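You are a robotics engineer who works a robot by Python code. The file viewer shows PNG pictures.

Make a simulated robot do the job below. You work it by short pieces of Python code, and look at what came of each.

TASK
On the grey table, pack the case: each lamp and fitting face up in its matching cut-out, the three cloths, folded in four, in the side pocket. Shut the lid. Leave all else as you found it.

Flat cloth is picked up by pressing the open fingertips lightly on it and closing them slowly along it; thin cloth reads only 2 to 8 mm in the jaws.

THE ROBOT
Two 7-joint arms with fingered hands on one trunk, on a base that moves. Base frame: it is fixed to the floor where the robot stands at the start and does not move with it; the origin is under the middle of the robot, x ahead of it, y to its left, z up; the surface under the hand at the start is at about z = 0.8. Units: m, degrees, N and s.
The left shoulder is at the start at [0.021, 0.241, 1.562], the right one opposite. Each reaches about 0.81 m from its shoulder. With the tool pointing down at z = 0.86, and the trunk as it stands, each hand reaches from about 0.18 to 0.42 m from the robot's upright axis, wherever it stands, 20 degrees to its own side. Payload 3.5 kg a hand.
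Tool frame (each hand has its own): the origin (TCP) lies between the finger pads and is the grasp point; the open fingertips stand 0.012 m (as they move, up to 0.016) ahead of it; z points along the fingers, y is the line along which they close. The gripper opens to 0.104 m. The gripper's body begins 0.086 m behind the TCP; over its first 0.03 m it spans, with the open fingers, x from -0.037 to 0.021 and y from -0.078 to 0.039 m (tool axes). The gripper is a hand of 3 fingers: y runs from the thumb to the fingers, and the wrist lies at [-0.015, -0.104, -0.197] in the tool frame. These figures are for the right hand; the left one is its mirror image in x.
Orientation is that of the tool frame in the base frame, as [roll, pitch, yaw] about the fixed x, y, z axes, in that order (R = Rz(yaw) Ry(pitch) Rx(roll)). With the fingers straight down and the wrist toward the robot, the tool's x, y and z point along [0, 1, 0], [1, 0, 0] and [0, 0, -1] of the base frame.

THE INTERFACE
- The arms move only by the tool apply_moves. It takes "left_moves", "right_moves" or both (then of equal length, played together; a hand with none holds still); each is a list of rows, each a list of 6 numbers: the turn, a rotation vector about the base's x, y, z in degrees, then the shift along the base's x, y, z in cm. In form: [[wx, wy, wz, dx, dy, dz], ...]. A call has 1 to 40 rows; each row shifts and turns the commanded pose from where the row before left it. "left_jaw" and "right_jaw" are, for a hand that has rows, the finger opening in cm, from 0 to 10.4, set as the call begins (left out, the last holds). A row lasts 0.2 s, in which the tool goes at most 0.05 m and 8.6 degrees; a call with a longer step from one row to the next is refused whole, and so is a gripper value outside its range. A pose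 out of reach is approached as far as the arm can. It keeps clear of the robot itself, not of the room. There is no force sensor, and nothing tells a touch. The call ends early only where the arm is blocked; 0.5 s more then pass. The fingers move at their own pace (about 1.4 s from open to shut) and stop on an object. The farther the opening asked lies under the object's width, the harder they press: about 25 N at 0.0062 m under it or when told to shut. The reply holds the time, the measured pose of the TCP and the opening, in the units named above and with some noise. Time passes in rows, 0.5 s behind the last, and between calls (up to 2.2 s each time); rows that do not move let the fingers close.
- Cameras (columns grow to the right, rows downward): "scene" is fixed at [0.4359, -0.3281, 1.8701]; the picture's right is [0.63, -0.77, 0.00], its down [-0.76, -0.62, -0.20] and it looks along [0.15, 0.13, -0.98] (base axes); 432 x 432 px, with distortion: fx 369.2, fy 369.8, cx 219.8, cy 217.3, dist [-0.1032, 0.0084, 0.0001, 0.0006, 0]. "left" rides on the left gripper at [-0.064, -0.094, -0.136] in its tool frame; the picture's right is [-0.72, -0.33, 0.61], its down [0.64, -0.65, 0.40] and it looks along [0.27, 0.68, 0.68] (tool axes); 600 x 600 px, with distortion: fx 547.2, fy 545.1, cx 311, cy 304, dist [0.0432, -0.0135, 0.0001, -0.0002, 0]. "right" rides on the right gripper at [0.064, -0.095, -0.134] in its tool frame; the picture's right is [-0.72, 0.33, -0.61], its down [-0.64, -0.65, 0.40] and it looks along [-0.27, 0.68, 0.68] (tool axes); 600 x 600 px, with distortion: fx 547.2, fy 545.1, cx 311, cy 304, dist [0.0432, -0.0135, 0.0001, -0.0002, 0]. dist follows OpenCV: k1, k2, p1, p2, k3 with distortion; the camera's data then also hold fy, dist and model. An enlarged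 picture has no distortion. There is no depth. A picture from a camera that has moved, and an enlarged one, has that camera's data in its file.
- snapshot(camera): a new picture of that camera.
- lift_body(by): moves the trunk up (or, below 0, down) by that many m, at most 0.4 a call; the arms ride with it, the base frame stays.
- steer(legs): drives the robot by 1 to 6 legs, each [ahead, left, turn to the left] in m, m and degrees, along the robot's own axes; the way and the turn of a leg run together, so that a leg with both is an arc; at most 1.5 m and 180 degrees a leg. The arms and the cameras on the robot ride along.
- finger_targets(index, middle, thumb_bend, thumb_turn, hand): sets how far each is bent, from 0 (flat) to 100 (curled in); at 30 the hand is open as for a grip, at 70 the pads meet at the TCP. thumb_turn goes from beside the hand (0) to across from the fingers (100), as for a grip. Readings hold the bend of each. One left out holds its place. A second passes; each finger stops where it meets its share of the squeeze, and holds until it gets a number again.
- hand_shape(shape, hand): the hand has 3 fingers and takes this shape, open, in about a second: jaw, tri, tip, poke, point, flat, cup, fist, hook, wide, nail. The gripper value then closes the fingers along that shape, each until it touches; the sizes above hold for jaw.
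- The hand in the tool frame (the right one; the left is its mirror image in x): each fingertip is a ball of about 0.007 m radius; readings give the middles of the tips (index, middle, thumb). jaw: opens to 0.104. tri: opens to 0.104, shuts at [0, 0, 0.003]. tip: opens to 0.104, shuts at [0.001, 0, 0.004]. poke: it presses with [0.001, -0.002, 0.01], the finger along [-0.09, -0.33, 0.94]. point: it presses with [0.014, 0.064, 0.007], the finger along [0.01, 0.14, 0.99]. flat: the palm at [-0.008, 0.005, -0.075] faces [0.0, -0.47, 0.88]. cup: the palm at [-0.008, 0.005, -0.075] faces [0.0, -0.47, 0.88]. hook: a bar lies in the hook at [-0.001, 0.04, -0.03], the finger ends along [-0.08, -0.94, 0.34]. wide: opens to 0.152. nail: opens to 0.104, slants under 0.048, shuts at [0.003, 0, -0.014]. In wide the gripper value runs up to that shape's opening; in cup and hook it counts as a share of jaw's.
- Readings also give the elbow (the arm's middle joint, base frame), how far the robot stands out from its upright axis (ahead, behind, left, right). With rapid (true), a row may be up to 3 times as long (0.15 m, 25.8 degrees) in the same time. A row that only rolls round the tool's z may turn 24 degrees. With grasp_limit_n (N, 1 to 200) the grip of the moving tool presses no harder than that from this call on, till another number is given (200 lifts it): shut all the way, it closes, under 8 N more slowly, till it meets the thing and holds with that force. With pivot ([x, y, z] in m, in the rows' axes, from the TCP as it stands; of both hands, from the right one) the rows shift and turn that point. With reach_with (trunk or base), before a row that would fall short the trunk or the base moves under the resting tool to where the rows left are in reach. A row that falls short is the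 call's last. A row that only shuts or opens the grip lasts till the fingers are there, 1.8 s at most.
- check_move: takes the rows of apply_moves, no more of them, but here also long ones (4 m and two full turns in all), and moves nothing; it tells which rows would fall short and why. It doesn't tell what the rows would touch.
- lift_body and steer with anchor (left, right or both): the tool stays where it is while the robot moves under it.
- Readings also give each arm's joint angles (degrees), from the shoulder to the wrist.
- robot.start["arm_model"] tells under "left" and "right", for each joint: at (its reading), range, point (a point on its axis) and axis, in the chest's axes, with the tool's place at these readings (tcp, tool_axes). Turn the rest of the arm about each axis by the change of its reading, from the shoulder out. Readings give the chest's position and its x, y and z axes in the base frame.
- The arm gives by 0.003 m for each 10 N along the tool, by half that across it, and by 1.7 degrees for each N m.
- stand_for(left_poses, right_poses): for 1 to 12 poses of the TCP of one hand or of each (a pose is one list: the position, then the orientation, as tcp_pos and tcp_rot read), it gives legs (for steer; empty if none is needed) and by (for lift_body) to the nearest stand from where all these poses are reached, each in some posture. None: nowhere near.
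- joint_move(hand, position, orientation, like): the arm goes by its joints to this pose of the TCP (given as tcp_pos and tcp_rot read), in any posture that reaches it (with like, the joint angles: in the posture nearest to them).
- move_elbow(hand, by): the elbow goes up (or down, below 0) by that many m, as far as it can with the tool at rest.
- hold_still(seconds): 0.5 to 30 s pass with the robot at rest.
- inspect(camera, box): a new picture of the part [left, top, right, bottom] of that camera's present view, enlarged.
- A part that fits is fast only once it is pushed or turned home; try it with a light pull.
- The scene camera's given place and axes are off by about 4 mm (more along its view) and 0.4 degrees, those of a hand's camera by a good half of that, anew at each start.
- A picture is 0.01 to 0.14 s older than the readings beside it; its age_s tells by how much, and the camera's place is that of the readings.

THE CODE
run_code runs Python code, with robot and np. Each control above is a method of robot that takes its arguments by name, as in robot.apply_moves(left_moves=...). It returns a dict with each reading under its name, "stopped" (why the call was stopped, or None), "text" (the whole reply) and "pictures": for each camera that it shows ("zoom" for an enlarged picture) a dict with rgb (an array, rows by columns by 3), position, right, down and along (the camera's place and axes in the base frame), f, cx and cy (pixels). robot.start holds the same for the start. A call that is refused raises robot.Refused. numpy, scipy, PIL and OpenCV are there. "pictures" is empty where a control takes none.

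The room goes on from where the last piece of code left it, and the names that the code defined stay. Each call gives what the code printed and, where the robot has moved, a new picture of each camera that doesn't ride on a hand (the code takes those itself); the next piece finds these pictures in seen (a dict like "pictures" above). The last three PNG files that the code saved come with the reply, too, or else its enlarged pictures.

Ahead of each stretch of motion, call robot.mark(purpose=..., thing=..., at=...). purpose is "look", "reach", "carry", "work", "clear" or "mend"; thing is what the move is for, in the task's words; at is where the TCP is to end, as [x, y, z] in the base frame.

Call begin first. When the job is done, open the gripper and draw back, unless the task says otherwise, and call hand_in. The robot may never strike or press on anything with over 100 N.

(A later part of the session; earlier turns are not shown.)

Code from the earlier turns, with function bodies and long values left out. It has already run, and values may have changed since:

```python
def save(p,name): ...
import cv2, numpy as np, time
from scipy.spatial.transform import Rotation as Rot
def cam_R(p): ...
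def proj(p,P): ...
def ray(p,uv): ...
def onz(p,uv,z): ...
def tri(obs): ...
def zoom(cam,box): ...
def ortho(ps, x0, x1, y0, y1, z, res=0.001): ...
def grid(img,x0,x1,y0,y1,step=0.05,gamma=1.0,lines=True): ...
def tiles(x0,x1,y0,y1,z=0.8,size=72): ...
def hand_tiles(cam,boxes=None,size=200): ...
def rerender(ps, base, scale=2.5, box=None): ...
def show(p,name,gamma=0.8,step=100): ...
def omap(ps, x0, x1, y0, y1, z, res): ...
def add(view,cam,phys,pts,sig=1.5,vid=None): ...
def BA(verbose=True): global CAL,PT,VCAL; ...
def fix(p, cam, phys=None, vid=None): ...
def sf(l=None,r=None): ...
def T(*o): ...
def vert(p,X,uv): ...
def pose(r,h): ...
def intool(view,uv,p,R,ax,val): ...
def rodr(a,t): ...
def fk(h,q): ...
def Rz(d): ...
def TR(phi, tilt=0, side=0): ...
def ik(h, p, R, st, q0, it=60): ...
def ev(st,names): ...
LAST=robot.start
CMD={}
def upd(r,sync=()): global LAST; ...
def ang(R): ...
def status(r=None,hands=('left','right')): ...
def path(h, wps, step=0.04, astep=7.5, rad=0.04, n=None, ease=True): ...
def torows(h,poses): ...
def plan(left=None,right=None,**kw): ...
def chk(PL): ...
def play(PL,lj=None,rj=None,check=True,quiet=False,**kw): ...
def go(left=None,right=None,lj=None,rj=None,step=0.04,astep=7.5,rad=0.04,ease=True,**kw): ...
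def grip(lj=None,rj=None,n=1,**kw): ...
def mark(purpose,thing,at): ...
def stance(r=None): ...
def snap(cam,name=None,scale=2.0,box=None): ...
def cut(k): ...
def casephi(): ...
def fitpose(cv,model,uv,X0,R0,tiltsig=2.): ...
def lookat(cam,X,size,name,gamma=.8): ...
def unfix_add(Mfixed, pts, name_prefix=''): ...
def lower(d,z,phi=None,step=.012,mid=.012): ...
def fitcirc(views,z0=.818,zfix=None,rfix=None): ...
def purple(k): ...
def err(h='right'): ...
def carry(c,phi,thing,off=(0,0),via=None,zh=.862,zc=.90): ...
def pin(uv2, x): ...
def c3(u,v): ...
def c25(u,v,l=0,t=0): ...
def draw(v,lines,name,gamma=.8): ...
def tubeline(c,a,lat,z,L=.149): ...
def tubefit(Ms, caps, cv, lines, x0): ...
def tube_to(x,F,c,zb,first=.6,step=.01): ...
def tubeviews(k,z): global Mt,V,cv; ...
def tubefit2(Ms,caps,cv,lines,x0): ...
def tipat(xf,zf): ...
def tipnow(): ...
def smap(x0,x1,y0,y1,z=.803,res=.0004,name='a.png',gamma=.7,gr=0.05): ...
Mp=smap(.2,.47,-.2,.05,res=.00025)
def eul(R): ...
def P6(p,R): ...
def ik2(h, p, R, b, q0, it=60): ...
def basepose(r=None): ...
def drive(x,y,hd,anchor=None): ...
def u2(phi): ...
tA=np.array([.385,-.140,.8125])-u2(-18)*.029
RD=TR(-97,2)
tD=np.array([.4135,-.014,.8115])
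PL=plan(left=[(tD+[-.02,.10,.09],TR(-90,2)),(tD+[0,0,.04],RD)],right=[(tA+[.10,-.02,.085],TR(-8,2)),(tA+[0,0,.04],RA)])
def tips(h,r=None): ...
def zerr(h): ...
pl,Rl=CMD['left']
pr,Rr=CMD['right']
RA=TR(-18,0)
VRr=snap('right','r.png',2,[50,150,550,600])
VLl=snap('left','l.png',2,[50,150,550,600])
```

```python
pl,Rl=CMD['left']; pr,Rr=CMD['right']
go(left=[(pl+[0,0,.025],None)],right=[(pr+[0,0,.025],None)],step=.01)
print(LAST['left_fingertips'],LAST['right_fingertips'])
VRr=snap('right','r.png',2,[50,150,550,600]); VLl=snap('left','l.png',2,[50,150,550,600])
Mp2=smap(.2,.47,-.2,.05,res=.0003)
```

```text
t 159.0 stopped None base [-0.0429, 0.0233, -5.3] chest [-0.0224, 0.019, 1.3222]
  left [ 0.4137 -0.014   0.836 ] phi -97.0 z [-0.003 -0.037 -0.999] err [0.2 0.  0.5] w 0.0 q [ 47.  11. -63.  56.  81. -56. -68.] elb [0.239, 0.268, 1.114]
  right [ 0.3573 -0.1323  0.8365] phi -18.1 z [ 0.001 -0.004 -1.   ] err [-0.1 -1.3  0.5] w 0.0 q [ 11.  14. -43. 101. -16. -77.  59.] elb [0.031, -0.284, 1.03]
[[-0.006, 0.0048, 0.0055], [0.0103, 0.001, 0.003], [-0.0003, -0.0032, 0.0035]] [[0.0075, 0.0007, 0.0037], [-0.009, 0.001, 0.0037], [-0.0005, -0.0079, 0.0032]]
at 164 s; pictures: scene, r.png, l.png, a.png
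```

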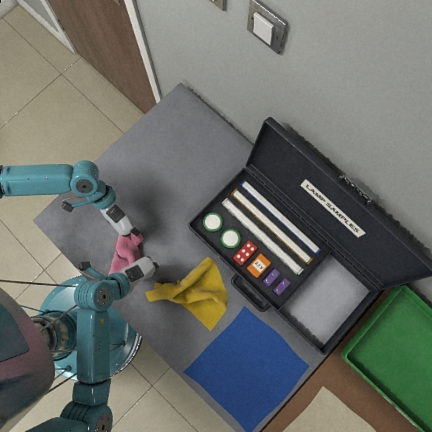

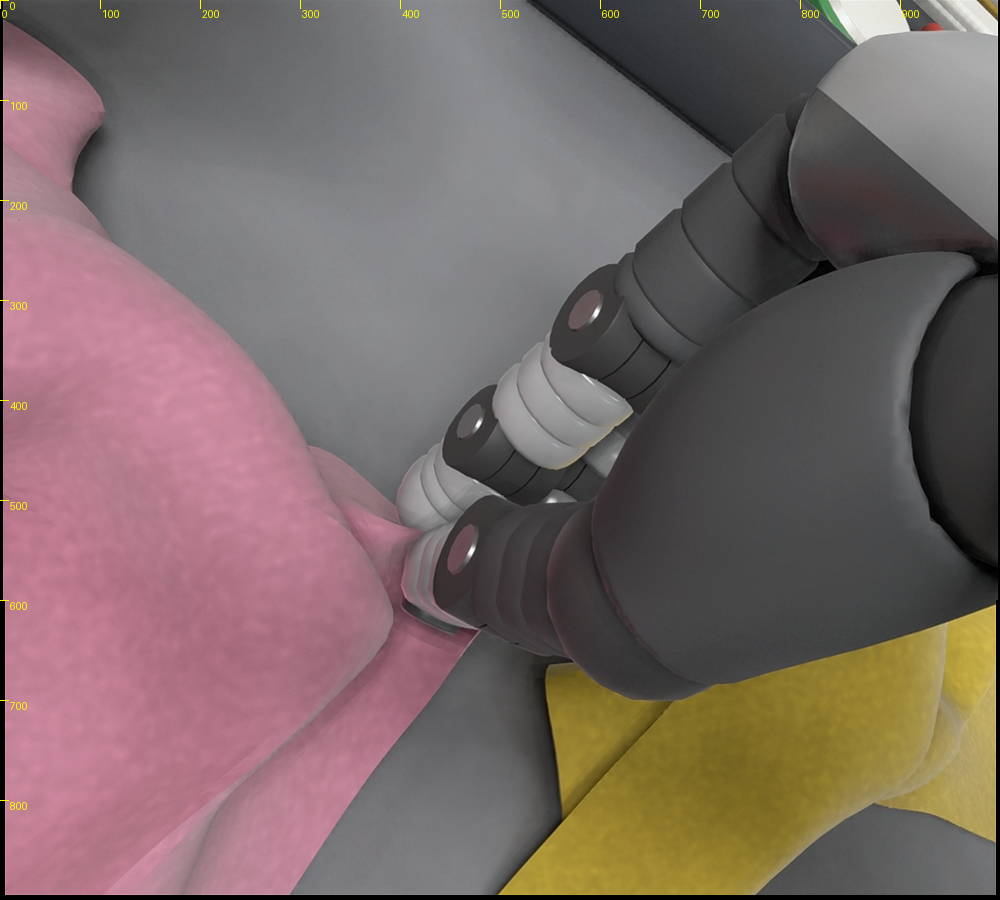

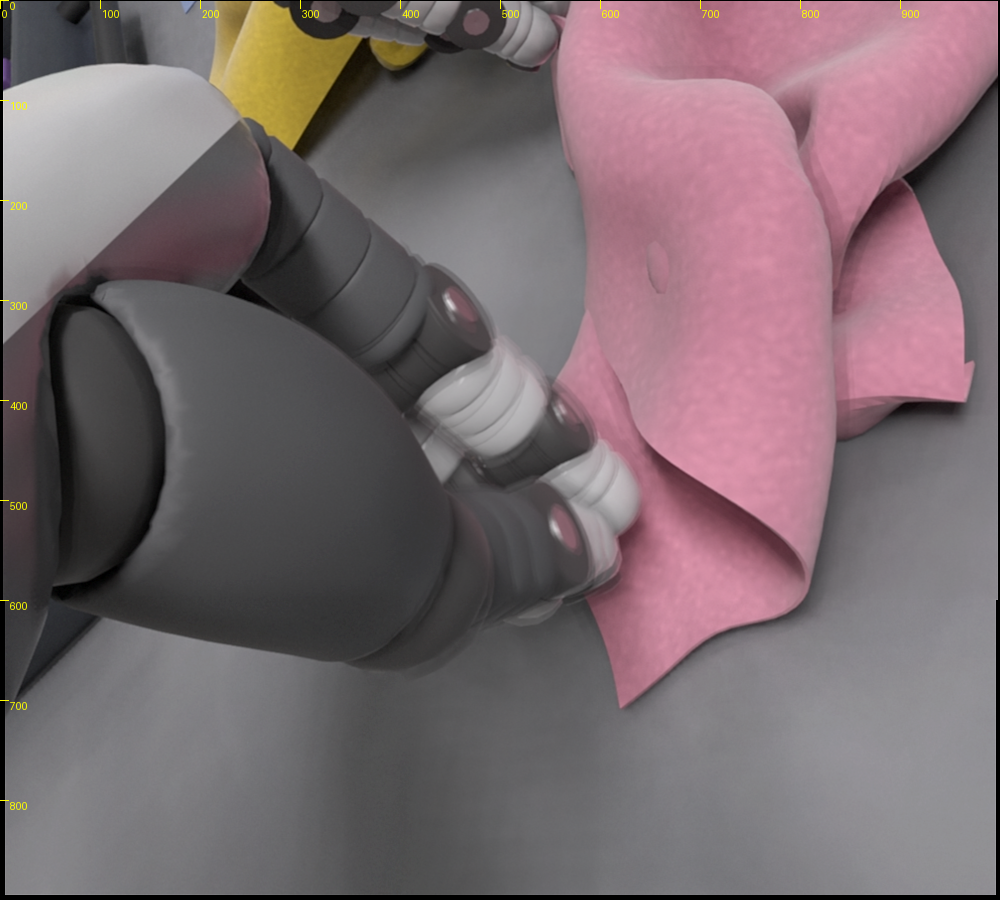

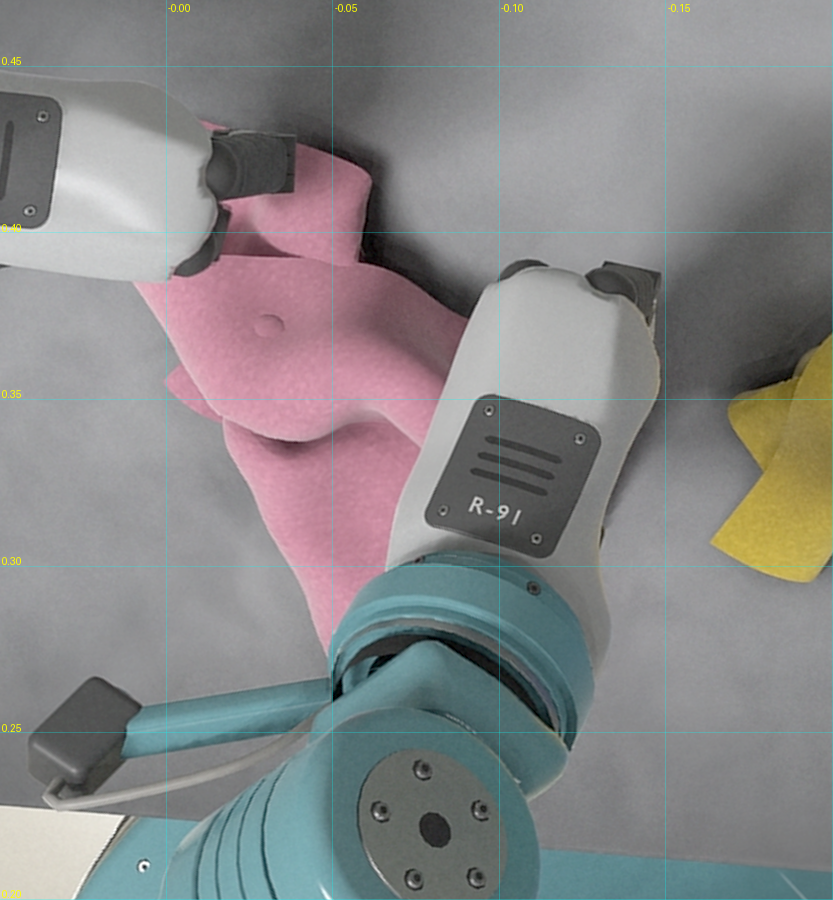

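```python
cl=fix(VLl,'left')
for z in (.803,.808): print(onz(cl,[(621,708),(710,635),(770,620),(805,590),(590,600),(555,385),(585,312),(650,445)],z))
Z=lookat('scene',[.42,-.02,.81],72,'a.png')
V2=snap('right','r.png',1.5,[0,0,600,600])
```

```text
[[ 0.4345 -0.0059  0.803 ]
 [ 0.4134 -0.0045  0.803 ]
 [ 0.4033  0.001   0.803 ]
 [ 0.3955  0.0013  0.803 ]
 [ 0.4293 -0.0267  0.803 ]
 [ 0.4113 -0.073   0.803 ]
 [ 0.3961 -0.082   0.803 ]
 [ 0.4021 -0.0429  0.803 ]]
[[ 0.4323 -0.003   0.808 ]
 [ 0.4118 -0.0016  0.808 ]
 [ 0.402   0.0037  0.808 ]
 [ 0.3945  0.004   0.808 ]
 [ 0.4273 -0.0231  0.808 ]
 [ 0.4098 -0.068   0.808 ]
 [ 0.3951 -0.0768  0.808 ]
 [ 0.4009 -0.0388  0.808 ]]
at 168 s; pictures: a.png, r.png
```

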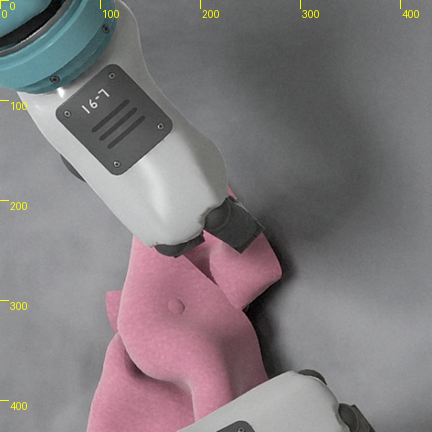

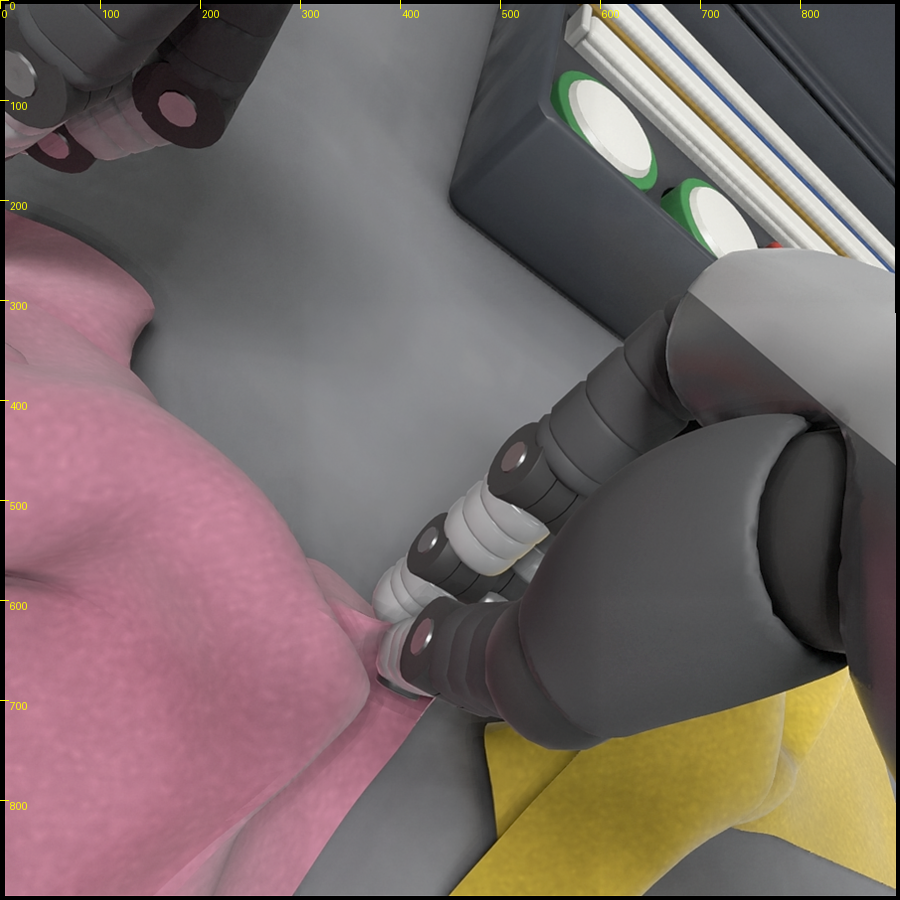

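```python
RD=TR(-101,-1.5); tD=np.array([.4145,-.0315,.8108])
mark('mend','pink cloth',tD)
go(left=[(tD+[0,0,.022],RD)],lj=3.0,step=.008,astep=2)
go(left=[(tD+[0,0,.006],None),(tD,None)],step=.008)
print(tips('left'))
VLl=snap('left','l1.png',2,[250,250,550,550])
grip(lj=0,n=4); print(LAST['left_fingertips'])
go(left=[(tD+[0,0,.025],None)],step=.01); print(LAST['left_fingertips'])
VLl=snap('left','l.png',2,[50,150,550,600])
```

```text
t 169.3 stopped None base [-0.0429, 0.0233, -5.3] chest [-0.0225, 0.0189, 1.3223]
  left [ 0.4145 -0.0315  0.8336] phi -100.9 z [ 0.004  0.029 -1.   ] err [0.  0.  0.8] w 0.0266 q [ 50.   5. -65.  49.  79. -59. -69.] elb [0.248, 0.236, 1.124]
t 170.9 stopped None base [-0.0429, 0.0233, -5.3] chest [-0.0227, 0.0191, 1.3223]
  left [ 0.4145 -0.0322  0.8135] phi -100.9 z [ 0.003  0.024 -1.   ] err [ 0.  -0.7  2.7] w 0.0266 q [ 50.   2. -64.  41.  81. -57. -76.] elb [0.244, 0.219, 1.122]
[[ 0.4048 -0.0513  0.8085]
 [ 0.422  -0.0551  0.8091]
 [ 0.4188 -0.0106  0.8117]]
t 172.9 stopped None base [-0.0429, 0.0233, -5.3] chest [-0.0226, 0.0189, 1.3222]
  left [ 0.4148 -0.0327  0.8135] phi -100.8 z [ 0.003  0.026 -1.   ] err [ 0.3 -1.2  2.7] w 0.0 q [ 50.   2. -64.  41.  81. -57. -75.] elb [0.244, 0.219, 1.122]
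[[-0.0066, 0.0038, 0.0051], [0.0112, 0.0038, 0.0046], [0.001, -0.0055, 0.0038]]
t 174.6 stopped None base [-0.0429, 0.0233, -5.3] chest [-0.0225, 0.0189, 1.3222]
  left [ 0.4147 -0.0308  0.8366] phi -100.9 z [ 0.004  0.029 -1.   ] err [0.2 0.7 0.8] w 0.0 q [ 50.   5. -64.  50.  79. -59. -69.] elb [0.248, 0.238, 1.124]
[[-0.0059, 0.004, 0.0039], [0.0101, 0.0022, 0.0026], [0.002, -0.003, 0.0019]]
at 176 s; pictures: scene, l1.png, l.png
```

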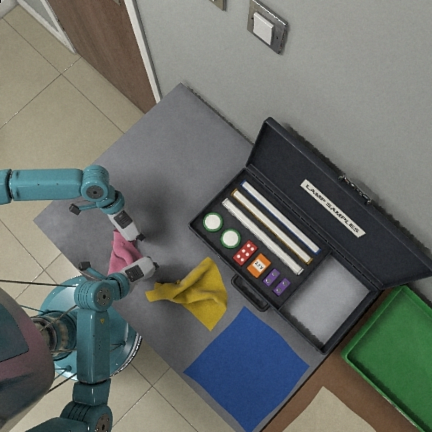

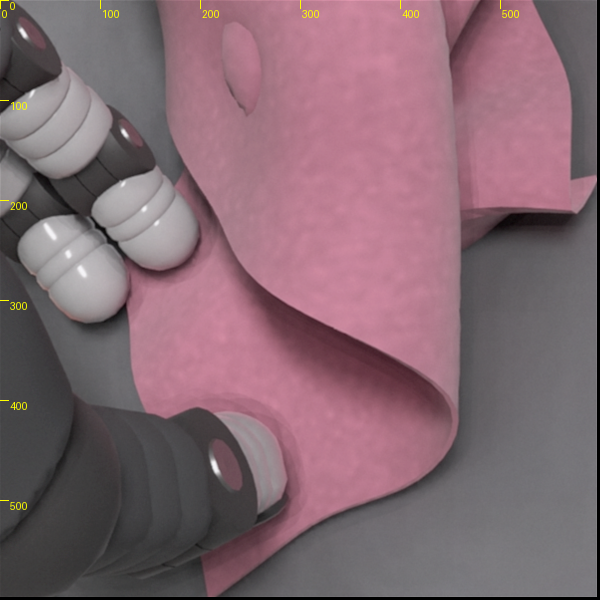

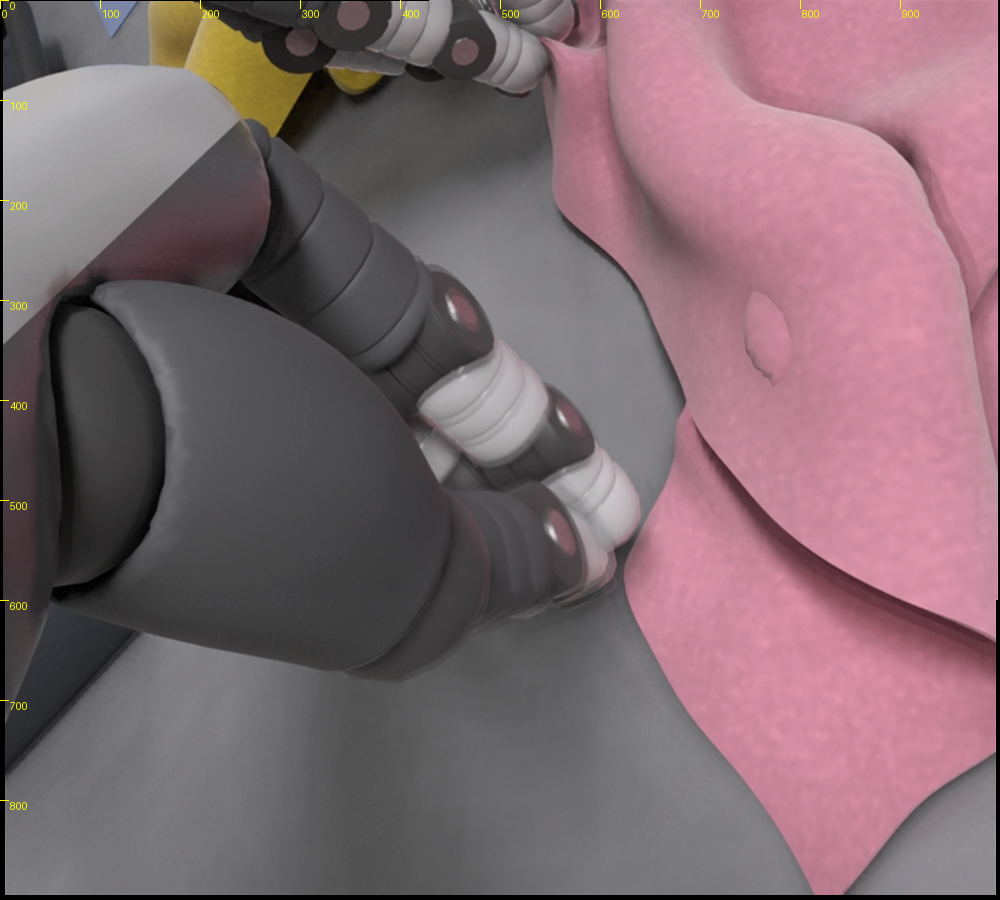

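```python
VLl=snap('left','l.png',2,[250,150,600,600]); cl=fix(VLl,'left')
Mp2=smap(.3,.47,-.16,.08,res=.0003,gr=.02)
```

```text
at 180 s; pictures: l.png, a.png
```

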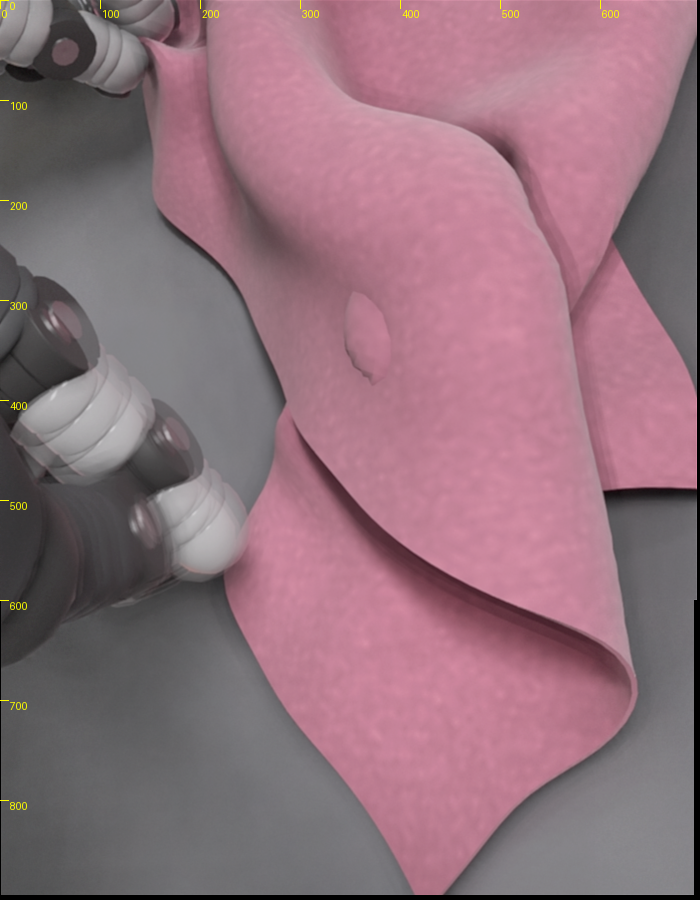

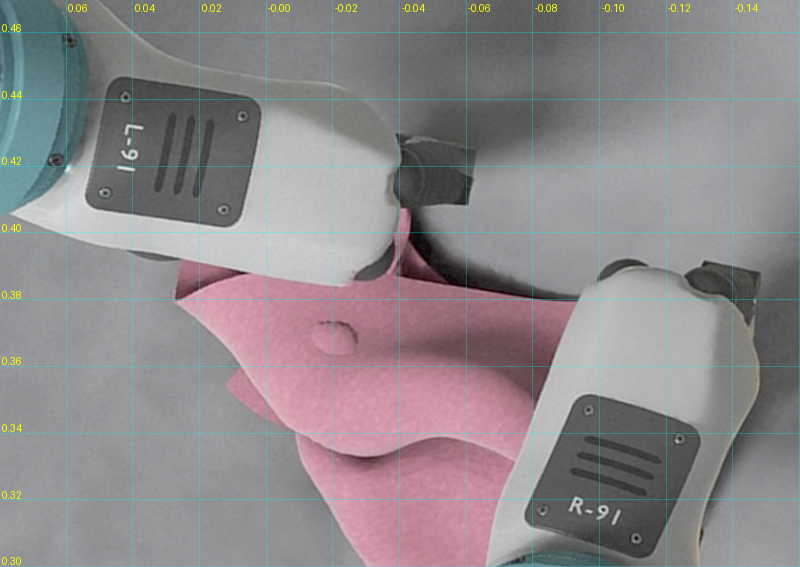

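```python
for z in (.803,.810): print(onz(cl,[(428,912),(520,803),(600,750),(370,810),(290,715),(225,580),(280,420),(400,540),(560,622)],z))
print(T((Mp2,(175,299)),(cl,(635,690))))
```

```text
[[ 0.4282  0.0234  0.803 ]
 [ 0.4072  0.0218  0.803 ]
 [ 0.3934  0.0242  0.803 ]
 [ 0.426   0.0077  0.803 ]
 [ 0.4274 -0.0123  0.803 ]
 [ 0.422  -0.0392  0.803 ]
 [ 0.3939 -0.0539  0.803 ]
 [ 0.3932 -0.0193  0.803 ]
 [ 0.3843  0.0084  0.803 ]]
[[ 0.4258  0.0252  0.81  ]
 [ 0.4056  0.0237  0.81  ]
 [ 0.3924  0.026   0.81  ]
 [ 0.4237  0.0101  0.81  ]
 [ 0.425  -0.009   0.81  ]
 [ 0.4199 -0.0348  0.81  ]
 [ 0.3929 -0.0489  0.81  ]
 [ 0.3922 -0.0157  0.81  ]
 [ 0.3837  0.0108  0.81  ]]
(array([0.3818, 0.0244, 0.8128]), array([1.2, 1.2]))
at 180 s; pictures: none, as the robot has not moved
```

```python
def level(h,bias=0.0002):
    # rotation that brings thumb and finger tips to one height
    p,R=pose(LAST,h); tp=tips(h); f=tp[:2]; zf=(f[:,2].min()+f[:,2].mean())/2; d=f.mean(0)-tp[2]; L=np.linalg.norm(d[:2])
    a=np.arctan2(zf+bias-tp[2,2],L); ax=np.cross([0,0,1.],d/L*[1,1,0])
    return Rot.from_rotvec(ax*a).as_matrix()@CMD[h][1],np.degrees(a)
ZC=.8088   # tip centre when touching
def press(hs,xy,depth=.0035,zc=ZC,step=.01):
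    W={}
    for h in hs:
        Rn,a=level(h); p,R=pose(LAST,h); Rm=Rn@CMD[h][1].T@R
        tz=(np.array(LAST[h+'_fingertips'])@Rm.T)[:,2]; e=p-CMD[h][0]
        t=np.array([xy[h][0],xy[h][1],zc-(tz[2]+tz[:2].mean())/2-depth])-e*[.7,.7,1]
        W[h]=[(t+[0,0,.009],Rn),(t,None)]; print(h,'level by',round(a,1))
    go(**W,step=step,rad=.003)
    for h in hs: print(h,tips(h))
RD=TR(-92,1.5); tD=np.array([.410,-.007,.834])
mark('mend','pink cloth',[.41,-.007,.8135])
go(left=[(tD,RD)],lj=3.2,step=.012,astep=3)
press(['left'],dict(left=tD))
VLl=snap('left','l1.png',2,[250,250,550,550])
```

```text
t 181.7 stopped None base [-0.0429, 0.0233, -5.3] chest [-0.0225, 0.019, 1.3222]
  left [ 0.4092 -0.0071  0.834 ] phi -92.2 z [-0.003 -0.026 -1.   ] err [-0.8 -0.1  0. ] w 0.0323 q [ 45.  14. -62.  62.  77. -54. -60.] elb [0.231, 0.284, 1.1071]
left level by 0.6
t 183.2 stopped None base [-0.0429, 0.0233, -5.3] chest [-0.0228, 0.019, 1.3223]
  left [ 0.4108 -0.008   0.8126] phi -92.2 z [-0.001 -0.017 -1.   ] err [ 0.2 -1.1  3.6] w 0.0326 q [ 44.  11. -62.  55.  77. -52. -64.] elb [0.229, 0.269, 1.103]
left [[ 0.4041 -0.0296  0.8085]
 [ 0.421  -0.0314  0.8095]
 [ 0.4112  0.0155  0.8088]]
at 184 s; pictures: scene, l1.png
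```

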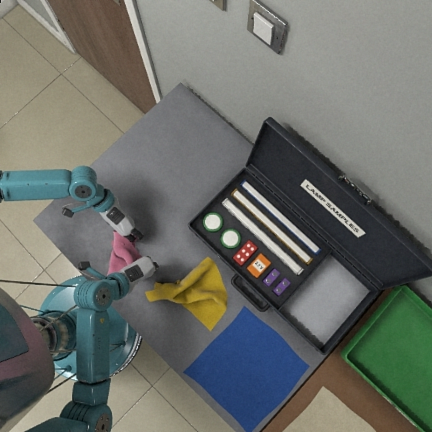

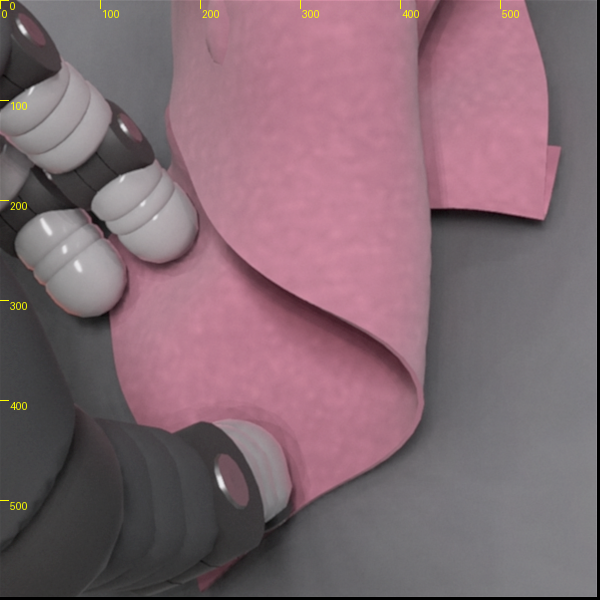

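```python
grip(lj=1.6,n=2); print(tips('left'))
VLl=snap('left','l1.png',2,[250,250,550,550])
grip(lj=0,n=3); print(tips('left'),LAST['left_fingertips'])
VLl=snap('left','l2.png',2,[250,250,550,550])
```

```text
t 186.9 stopped None base [-0.0429, 0.0233, -5.3] chest [-0.0225, 0.0189, 1.3222]
  left [ 0.4104 -0.0073  0.8107] phi -92.2 z [-0.002 -0.017 -1.   ] err [-0.2 -0.4  1.7] w 0.0179 q [ 44.  11. -62.  55.  78. -52. -65.] elb [0.229, 0.268, 1.103]
[[ 0.4055 -0.0156  0.81  ]
 [ 0.4213 -0.018   0.808 ]
 [ 0.4092 -0.0024  0.8111]]
t 188.9 stopped None base [-0.0429, 0.0233, -5.3] chest [-0.0224, 0.0189, 1.3222]
  left [ 0.4107 -0.0074  0.8111] phi -92.2 z [-0.001 -0.016 -1.   ] err [ 0.1 -0.5  2.1] w 0.0026 q [ 44.  11. -62.  55.  77. -52. -64.] elb [0.229, 0.268, 1.103]
[[ 0.4001 -0.0102  0.8086]
 [ 0.4201 -0.0111  0.8091]
 [ 0.411  -0.0031  0.8094]] [[-0.0105, 0.0032, 0.0026], [0.0095, 0.0033, 0.0021], [0.0001, -0.0043, 0.0016]]
at 189 s; pictures: scene, l1.png, l2.png
```

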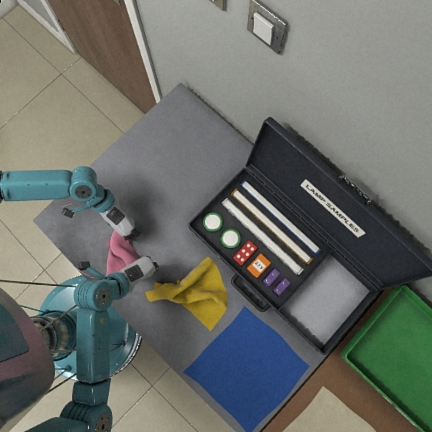

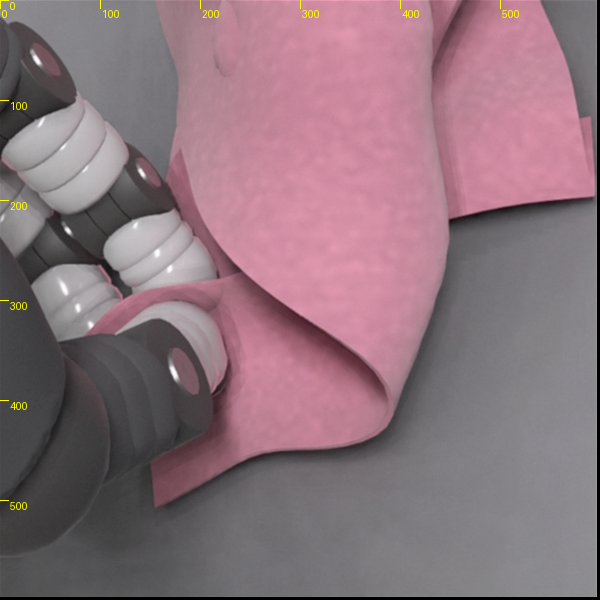

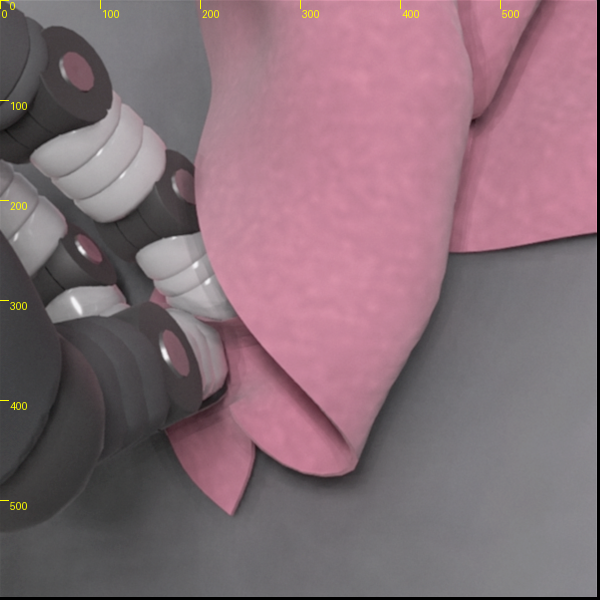

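```python
HD=-4.5
mark('work','pink cloth',[.46,-.07,1.07])
pl=CMD['left'][0]; pr=CMD['right'][0]
PL=plan(left=[(pl+[0,0.005,.05],TR(-85)),([.44,.085,.97],TR(-40)),([.475,.118,1.07],TR(HD-15))],right=[(pr+[.005,0,.05],TR(-14)),([.42,-.085,.97],TR(0)),([.46,-.068,1.07],TR(HD+15))],step=.025,astep=6)
print(len(PL['left']),chk(PL))
play(PL); print(LAST['left_fingertips'],LAST['right_fingertips'])
VRr=snap('right','r.png',1.3,[0,0,600,600]); VLl=snap('left','l.png',1.3,[0,0,600,600])
Z=lookat('scene',[.46,.03,.95],160,'a.png')
```

```text
16 every row is in reach
left fingertips at the last pose, as now bent (base frame): [[0.473, 0.106, 1.069], [0.482, 0.128, 1.069], [0.472, 0.12, 1.07]]
right fingertips at the last pose, as now bent (base frame): [[0.46, -0.061, 1.067], [0.463, -0.077, 1.067], [0.453, -0.07, 1.068]]
t 193.1 stopped None base [-0.0429, 0.0233, -5.3] chest [-0.0226, 0.019, 1.3232]
  left [0.4752 0.1175 1.0709] phi -19.6 z [-0.002 -0.001 -1.   ] err [ 0.2 -0.5  0.9] w 0.0 q [ 50.  32. -45. 110.  36. -88.  37.] elb [0.24, 0.381, 1.157]
  right [ 0.4594 -0.0686  1.0707] phi 10.4 z [-0.002 -0.    -1.   ] err [-0.6 -0.6  0.7] w 0.0 q [ 50.  13. -46. 103.  23. -94.  36.] elb [0.203, -0.29, 1.133]
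[[-0.0056, 0.0024, 0.0019], [0.0114, 0.0073, 0.0052], [0.0054, -0.0021, 0.0013]] [[0.0071, 0.0, 0.0026], [-0.009, 0.001, 0.0037], [0.0003, -0.007, 0.003]]
at 194 s; pictures: scene, r.png, l.png, a.png
```

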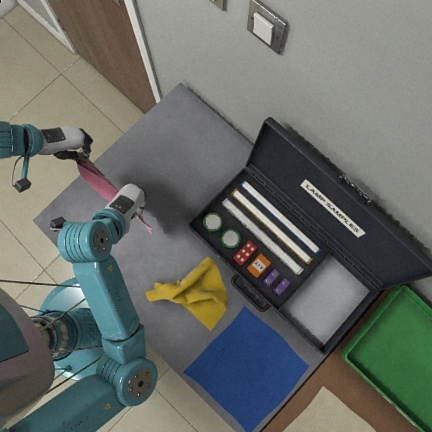

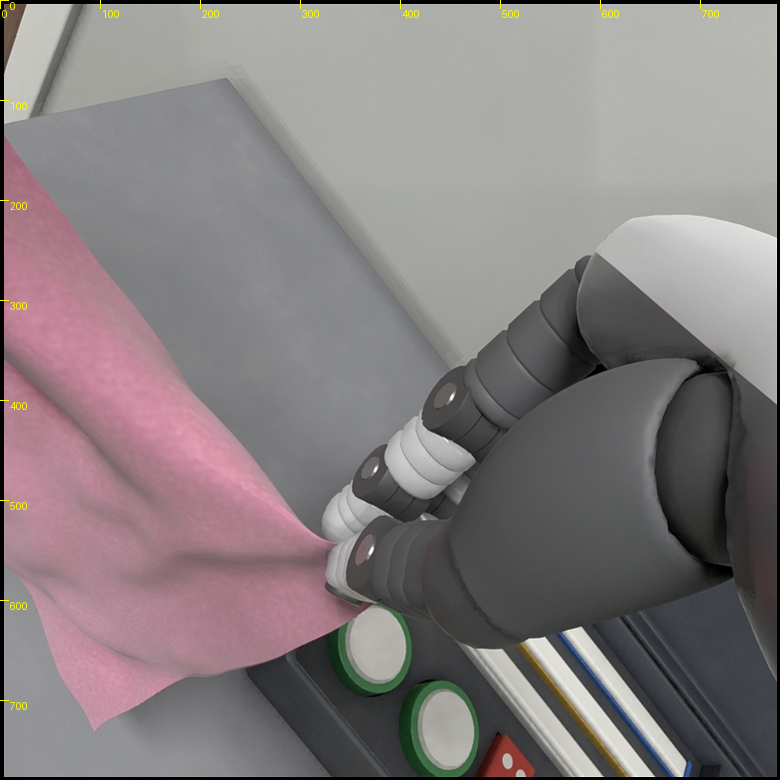

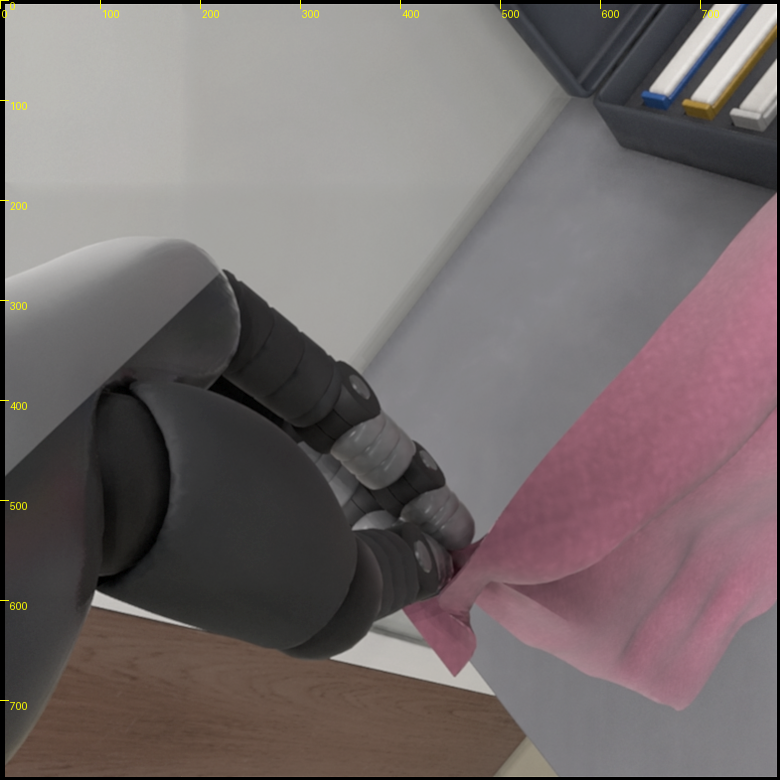

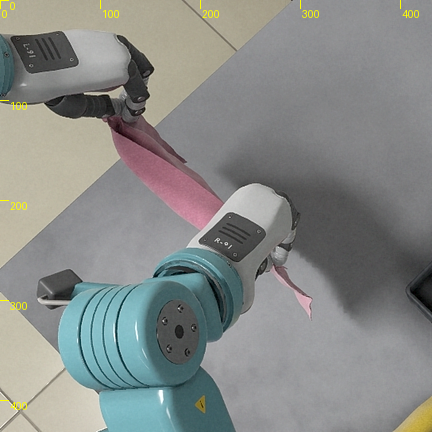

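```python
cz=fix(Z,'scene'); cr=fix(VRr,'right'); cl=fix(VLl,'left')
print('BR',T((cz,(311,318)),(cr,(95,730))))
print('BL',T((cz,(186,162)),(cl,(680,709))))
print('D',T((cz,(104,118)),(cl,(455,676))))
VRr=snap('right','r.png',3,[0,300,300,600]); VLl=snap('left','l.png',3,[300,300,600,600])
Z=lookat('scene',[.46,.03,.93],90,None); Z2=rerender([Z],dict(Z,rgb=Z['rgb']),2); show(Z2,'a.png')
```

```text
BR (array([ 0.4414, -0.0863,  0.8674]), array([1.1, 1.1]))
BL (array([0.4848, 0.1452, 0.8409]), array([2.9, 2.9]))
D (array([0.4608, 0.1404, 1.0495]), array([2.5, 2.5]))
at 194 s; pictures: r.png, l.png, a.png
```

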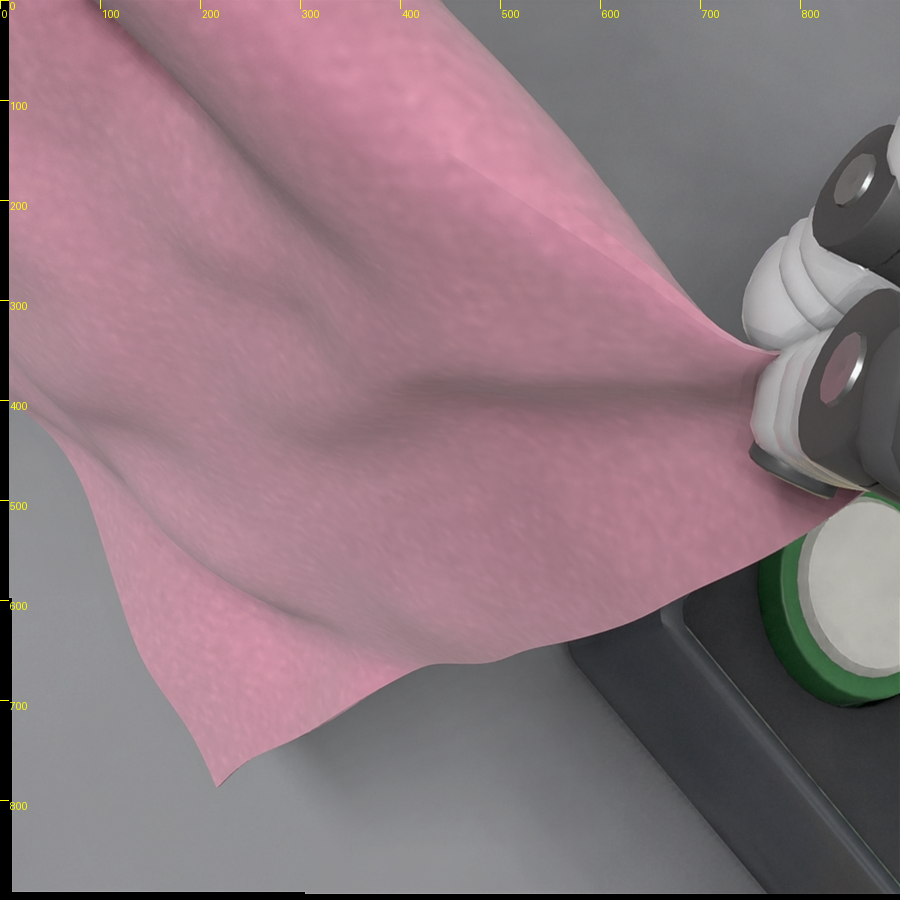

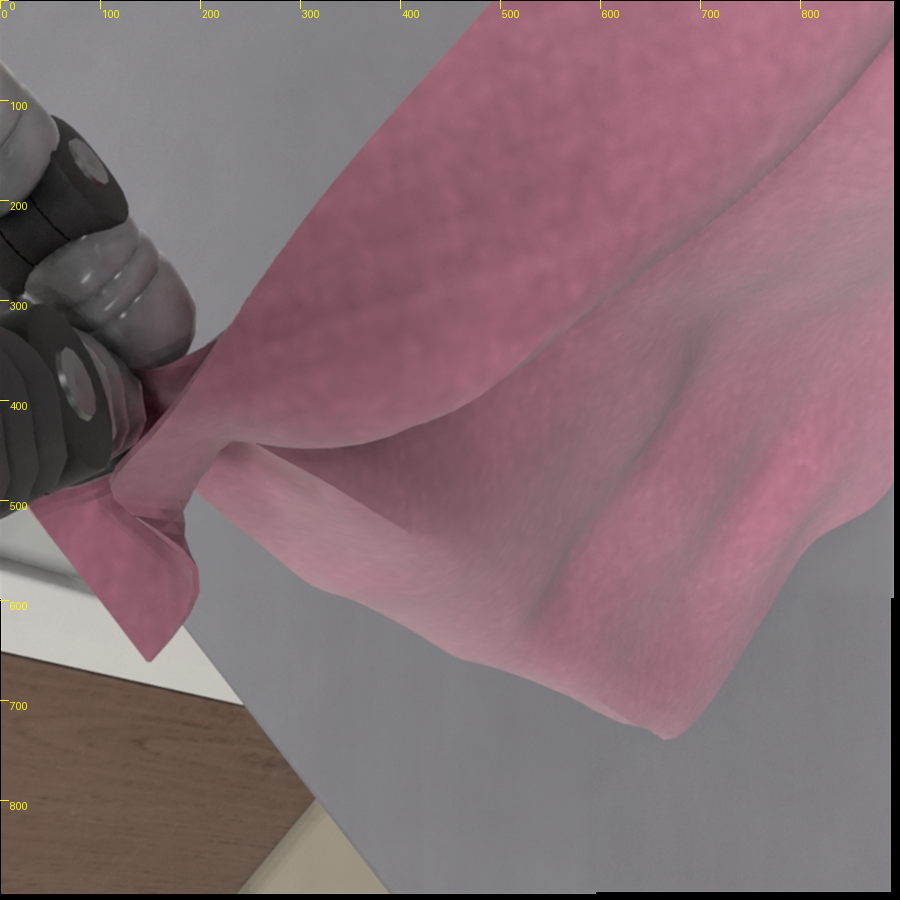

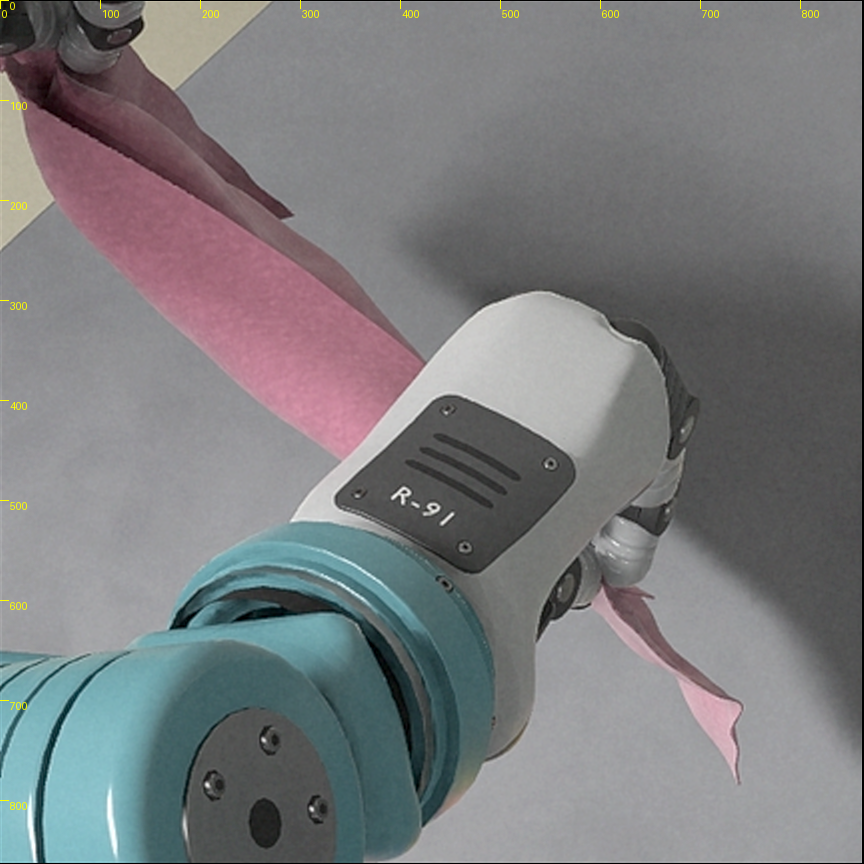

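```python
U=u2(HD); N=u2(HD+90)
def W(s,l,z,o=np.array([0,.068,0])): return o+U*s+N*l+[0,0,z]
def both(pts,hw,o=np.array([0,.068,0]),Rl=None,Rr=None,ds=(0,0)):
    return dict(left=[(W(s+ds[0],hw,z,o),Rl) for s,z in pts],right=[(W(s+ds[1],-hw,z,o),Rr) for s,z in pts])
print([((CMD[h][0]-[0,.068,0])@U,(CMD[h][0]-[0,.068,0])@N) for h in CMD])
mark('work','pink cloth',W(.35,-.095,.85))
PL=plan(**both([(.615,1.065),(.60,1.025),(.47,.92),(.345,.85)],.095,ds=(-.008,0)),step=.02,rad=.03)
print(len(PL['left']),chk(PL))
play(PL)
Mp3=smap(.28,.68,-.16,.22,res=.0004)
VRr=snap('right','r.png',1.3,[0,0,600,600]); VLl=snap('left','l.png',1.3,[0,0,600,600])
```

```text
[(np.float64(0.4696127787368435), np.float64(0.08711393715738276)), (np.float64(0.4692524105362258), np.float64(-0.09948957335289671))]
26 every row is in reach
left fingertips at the last pose, as now bent (base frame): [[0.344, 0.131, 0.849], [0.355, 0.145, 0.846], [0.344, 0.141, 0.85]]
right fingertips at the last pose, as now bent (base frame): [[0.335, -0.047, 0.847], [0.339, -0.063, 0.847], [0.33, -0.055, 0.847]]
t 199.9 stopped None base [-0.0429, 0.0233, -5.3] chest [-0.0225, 0.0189, 1.3223]
  left [0.3433 0.1357 0.8509] phi -19.6 z [ 0. -0. -1.] err [-0.1 -0.6  0.9] w 0.0 q [ 15.  39. -53. 114.   5. -62.  48.] elb [0.101, 0.42, 1.08]
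  right [ 0.3366 -0.0543  0.8509] phi 10.4 z [-0. -0. -1.] err [ 0.1 -0.5  0.9] w 0.0 q [ 19.  19. -57. 105.  -3. -70.  47.] elb [0.062, -0.307, 1.043]
at 200 s; pictures: scene, a.png, r.png, l.png
```

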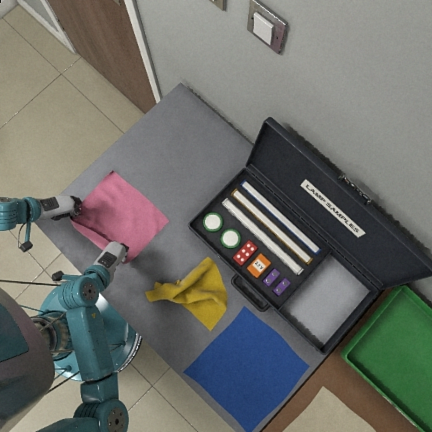

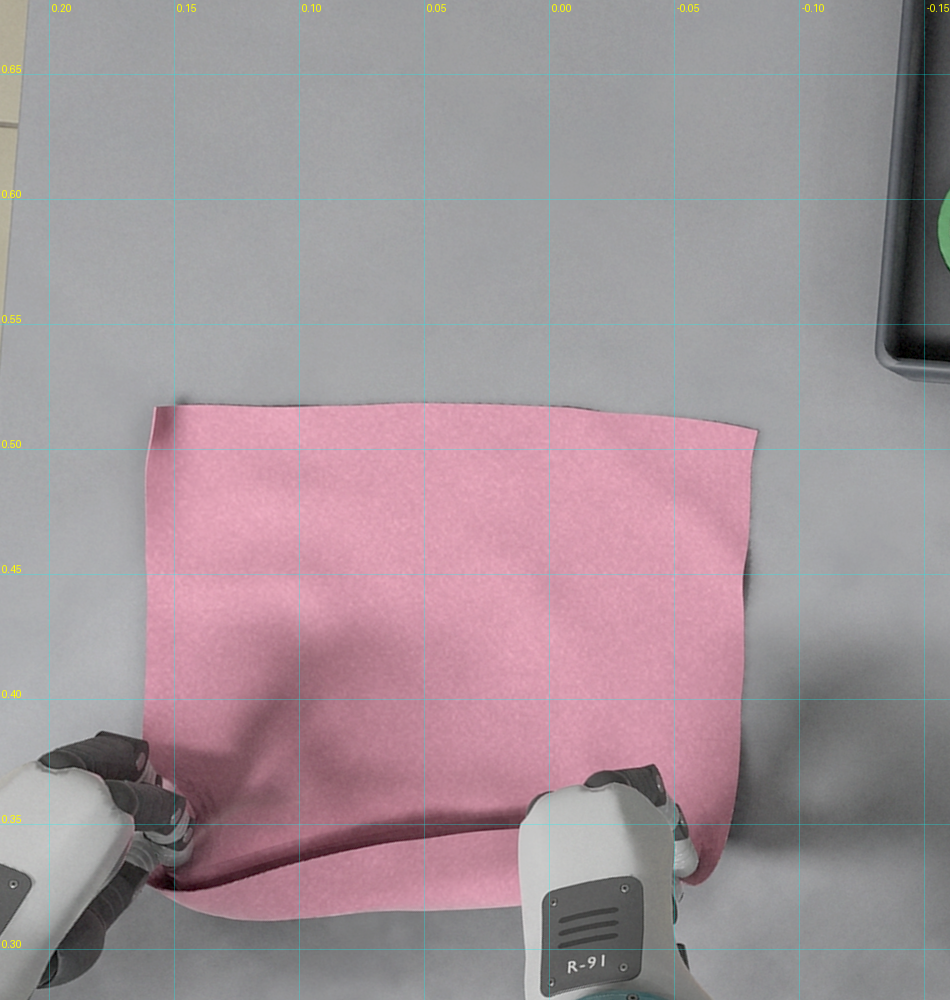

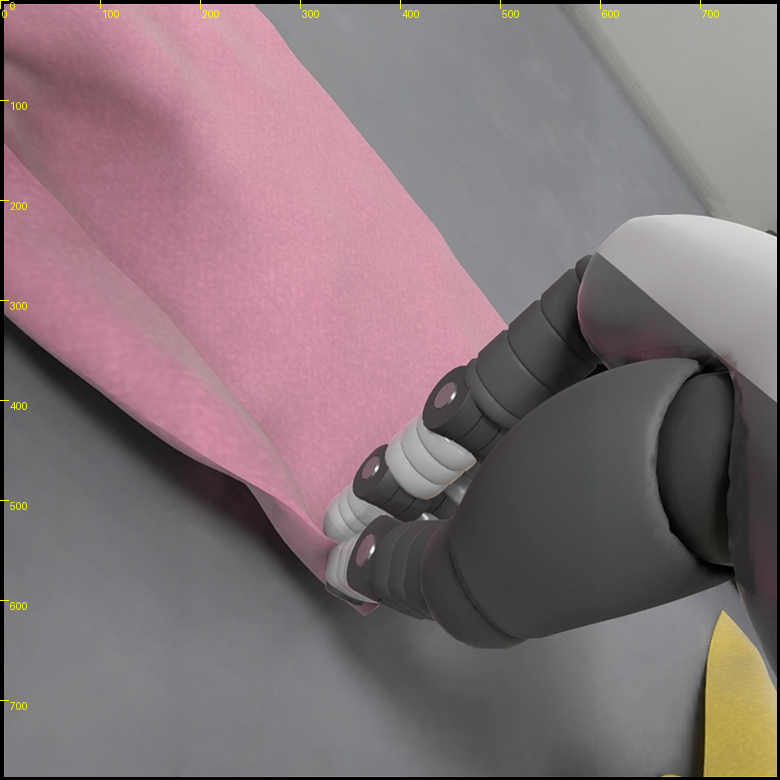

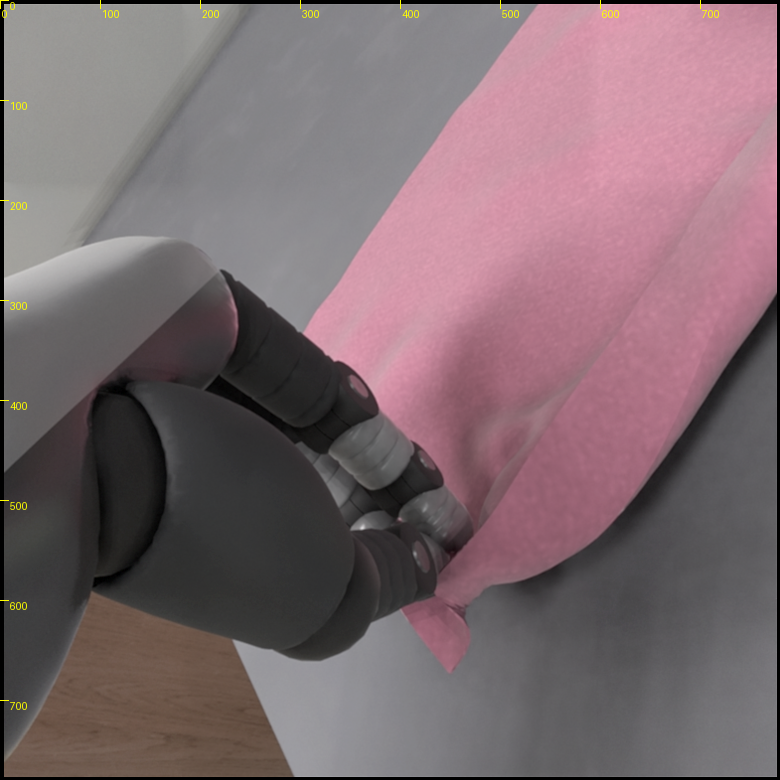

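```python
mark('work','pink cloth',W(.495,-.091,.82))
Rl=TR(HD-15,15); Rr=TR(HD+15,15)
PL=plan(left=[(W(.385,.099,.888),None),(W(.45,.102,.872),Rl),(W(.487,.102,.838),Rl)],right=[(W(.395,-.093,.888),None),(W(.46,-.091,.872),Rr),(W(.498,-.091,.838),Rr)],step=.018,rad=.03)
print(len(PL['left']),chk(PL))
play(PL)
Mp3=smap(.33,.60,-.14,.22,res=.0004)
VRr=snap('right','r.png',1.3,[0,0,600,600]); VLl=snap('left','l.png',1.3,[0,0,600,600])
```

```text
12 every row is in reach
left fingertips at the last pose, as now bent (base frame): [[0.495, 0.126, 0.837], [0.506, 0.14, 0.836], [0.494, 0.136, 0.837]]
right fingertips at the last pose, as now bent (base frame): [[0.489, -0.055, 0.836], [0.493, -0.07, 0.835], [0.484, -0.063, 0.834]]
t 202.8 stopped None base [-0.0429, 0.0233, -5.3] chest [-0.0226, 0.0189, 1.3222]
  left [0.494 0.131 0.839] phi -19.6 z [ 0.244 -0.085 -0.966] err [ 0.5 -0.5  1. ] w 0.0 q [ 26.  29. -51.  85.   1. -36.  46.] elb [0.152, 0.373, 1.075]
  right [ 0.4893 -0.062   0.8387] phi 10.3 z [ 0.258  0.047 -0.965] err [-0.  -0.2  0.7] w 0.0 q [ 30.  11. -54.  73.  -9. -41.  49.] elb [0.125, -0.27, 1.0621]
at 203 s; pictures: scene, a.png, r.png, l.png
```

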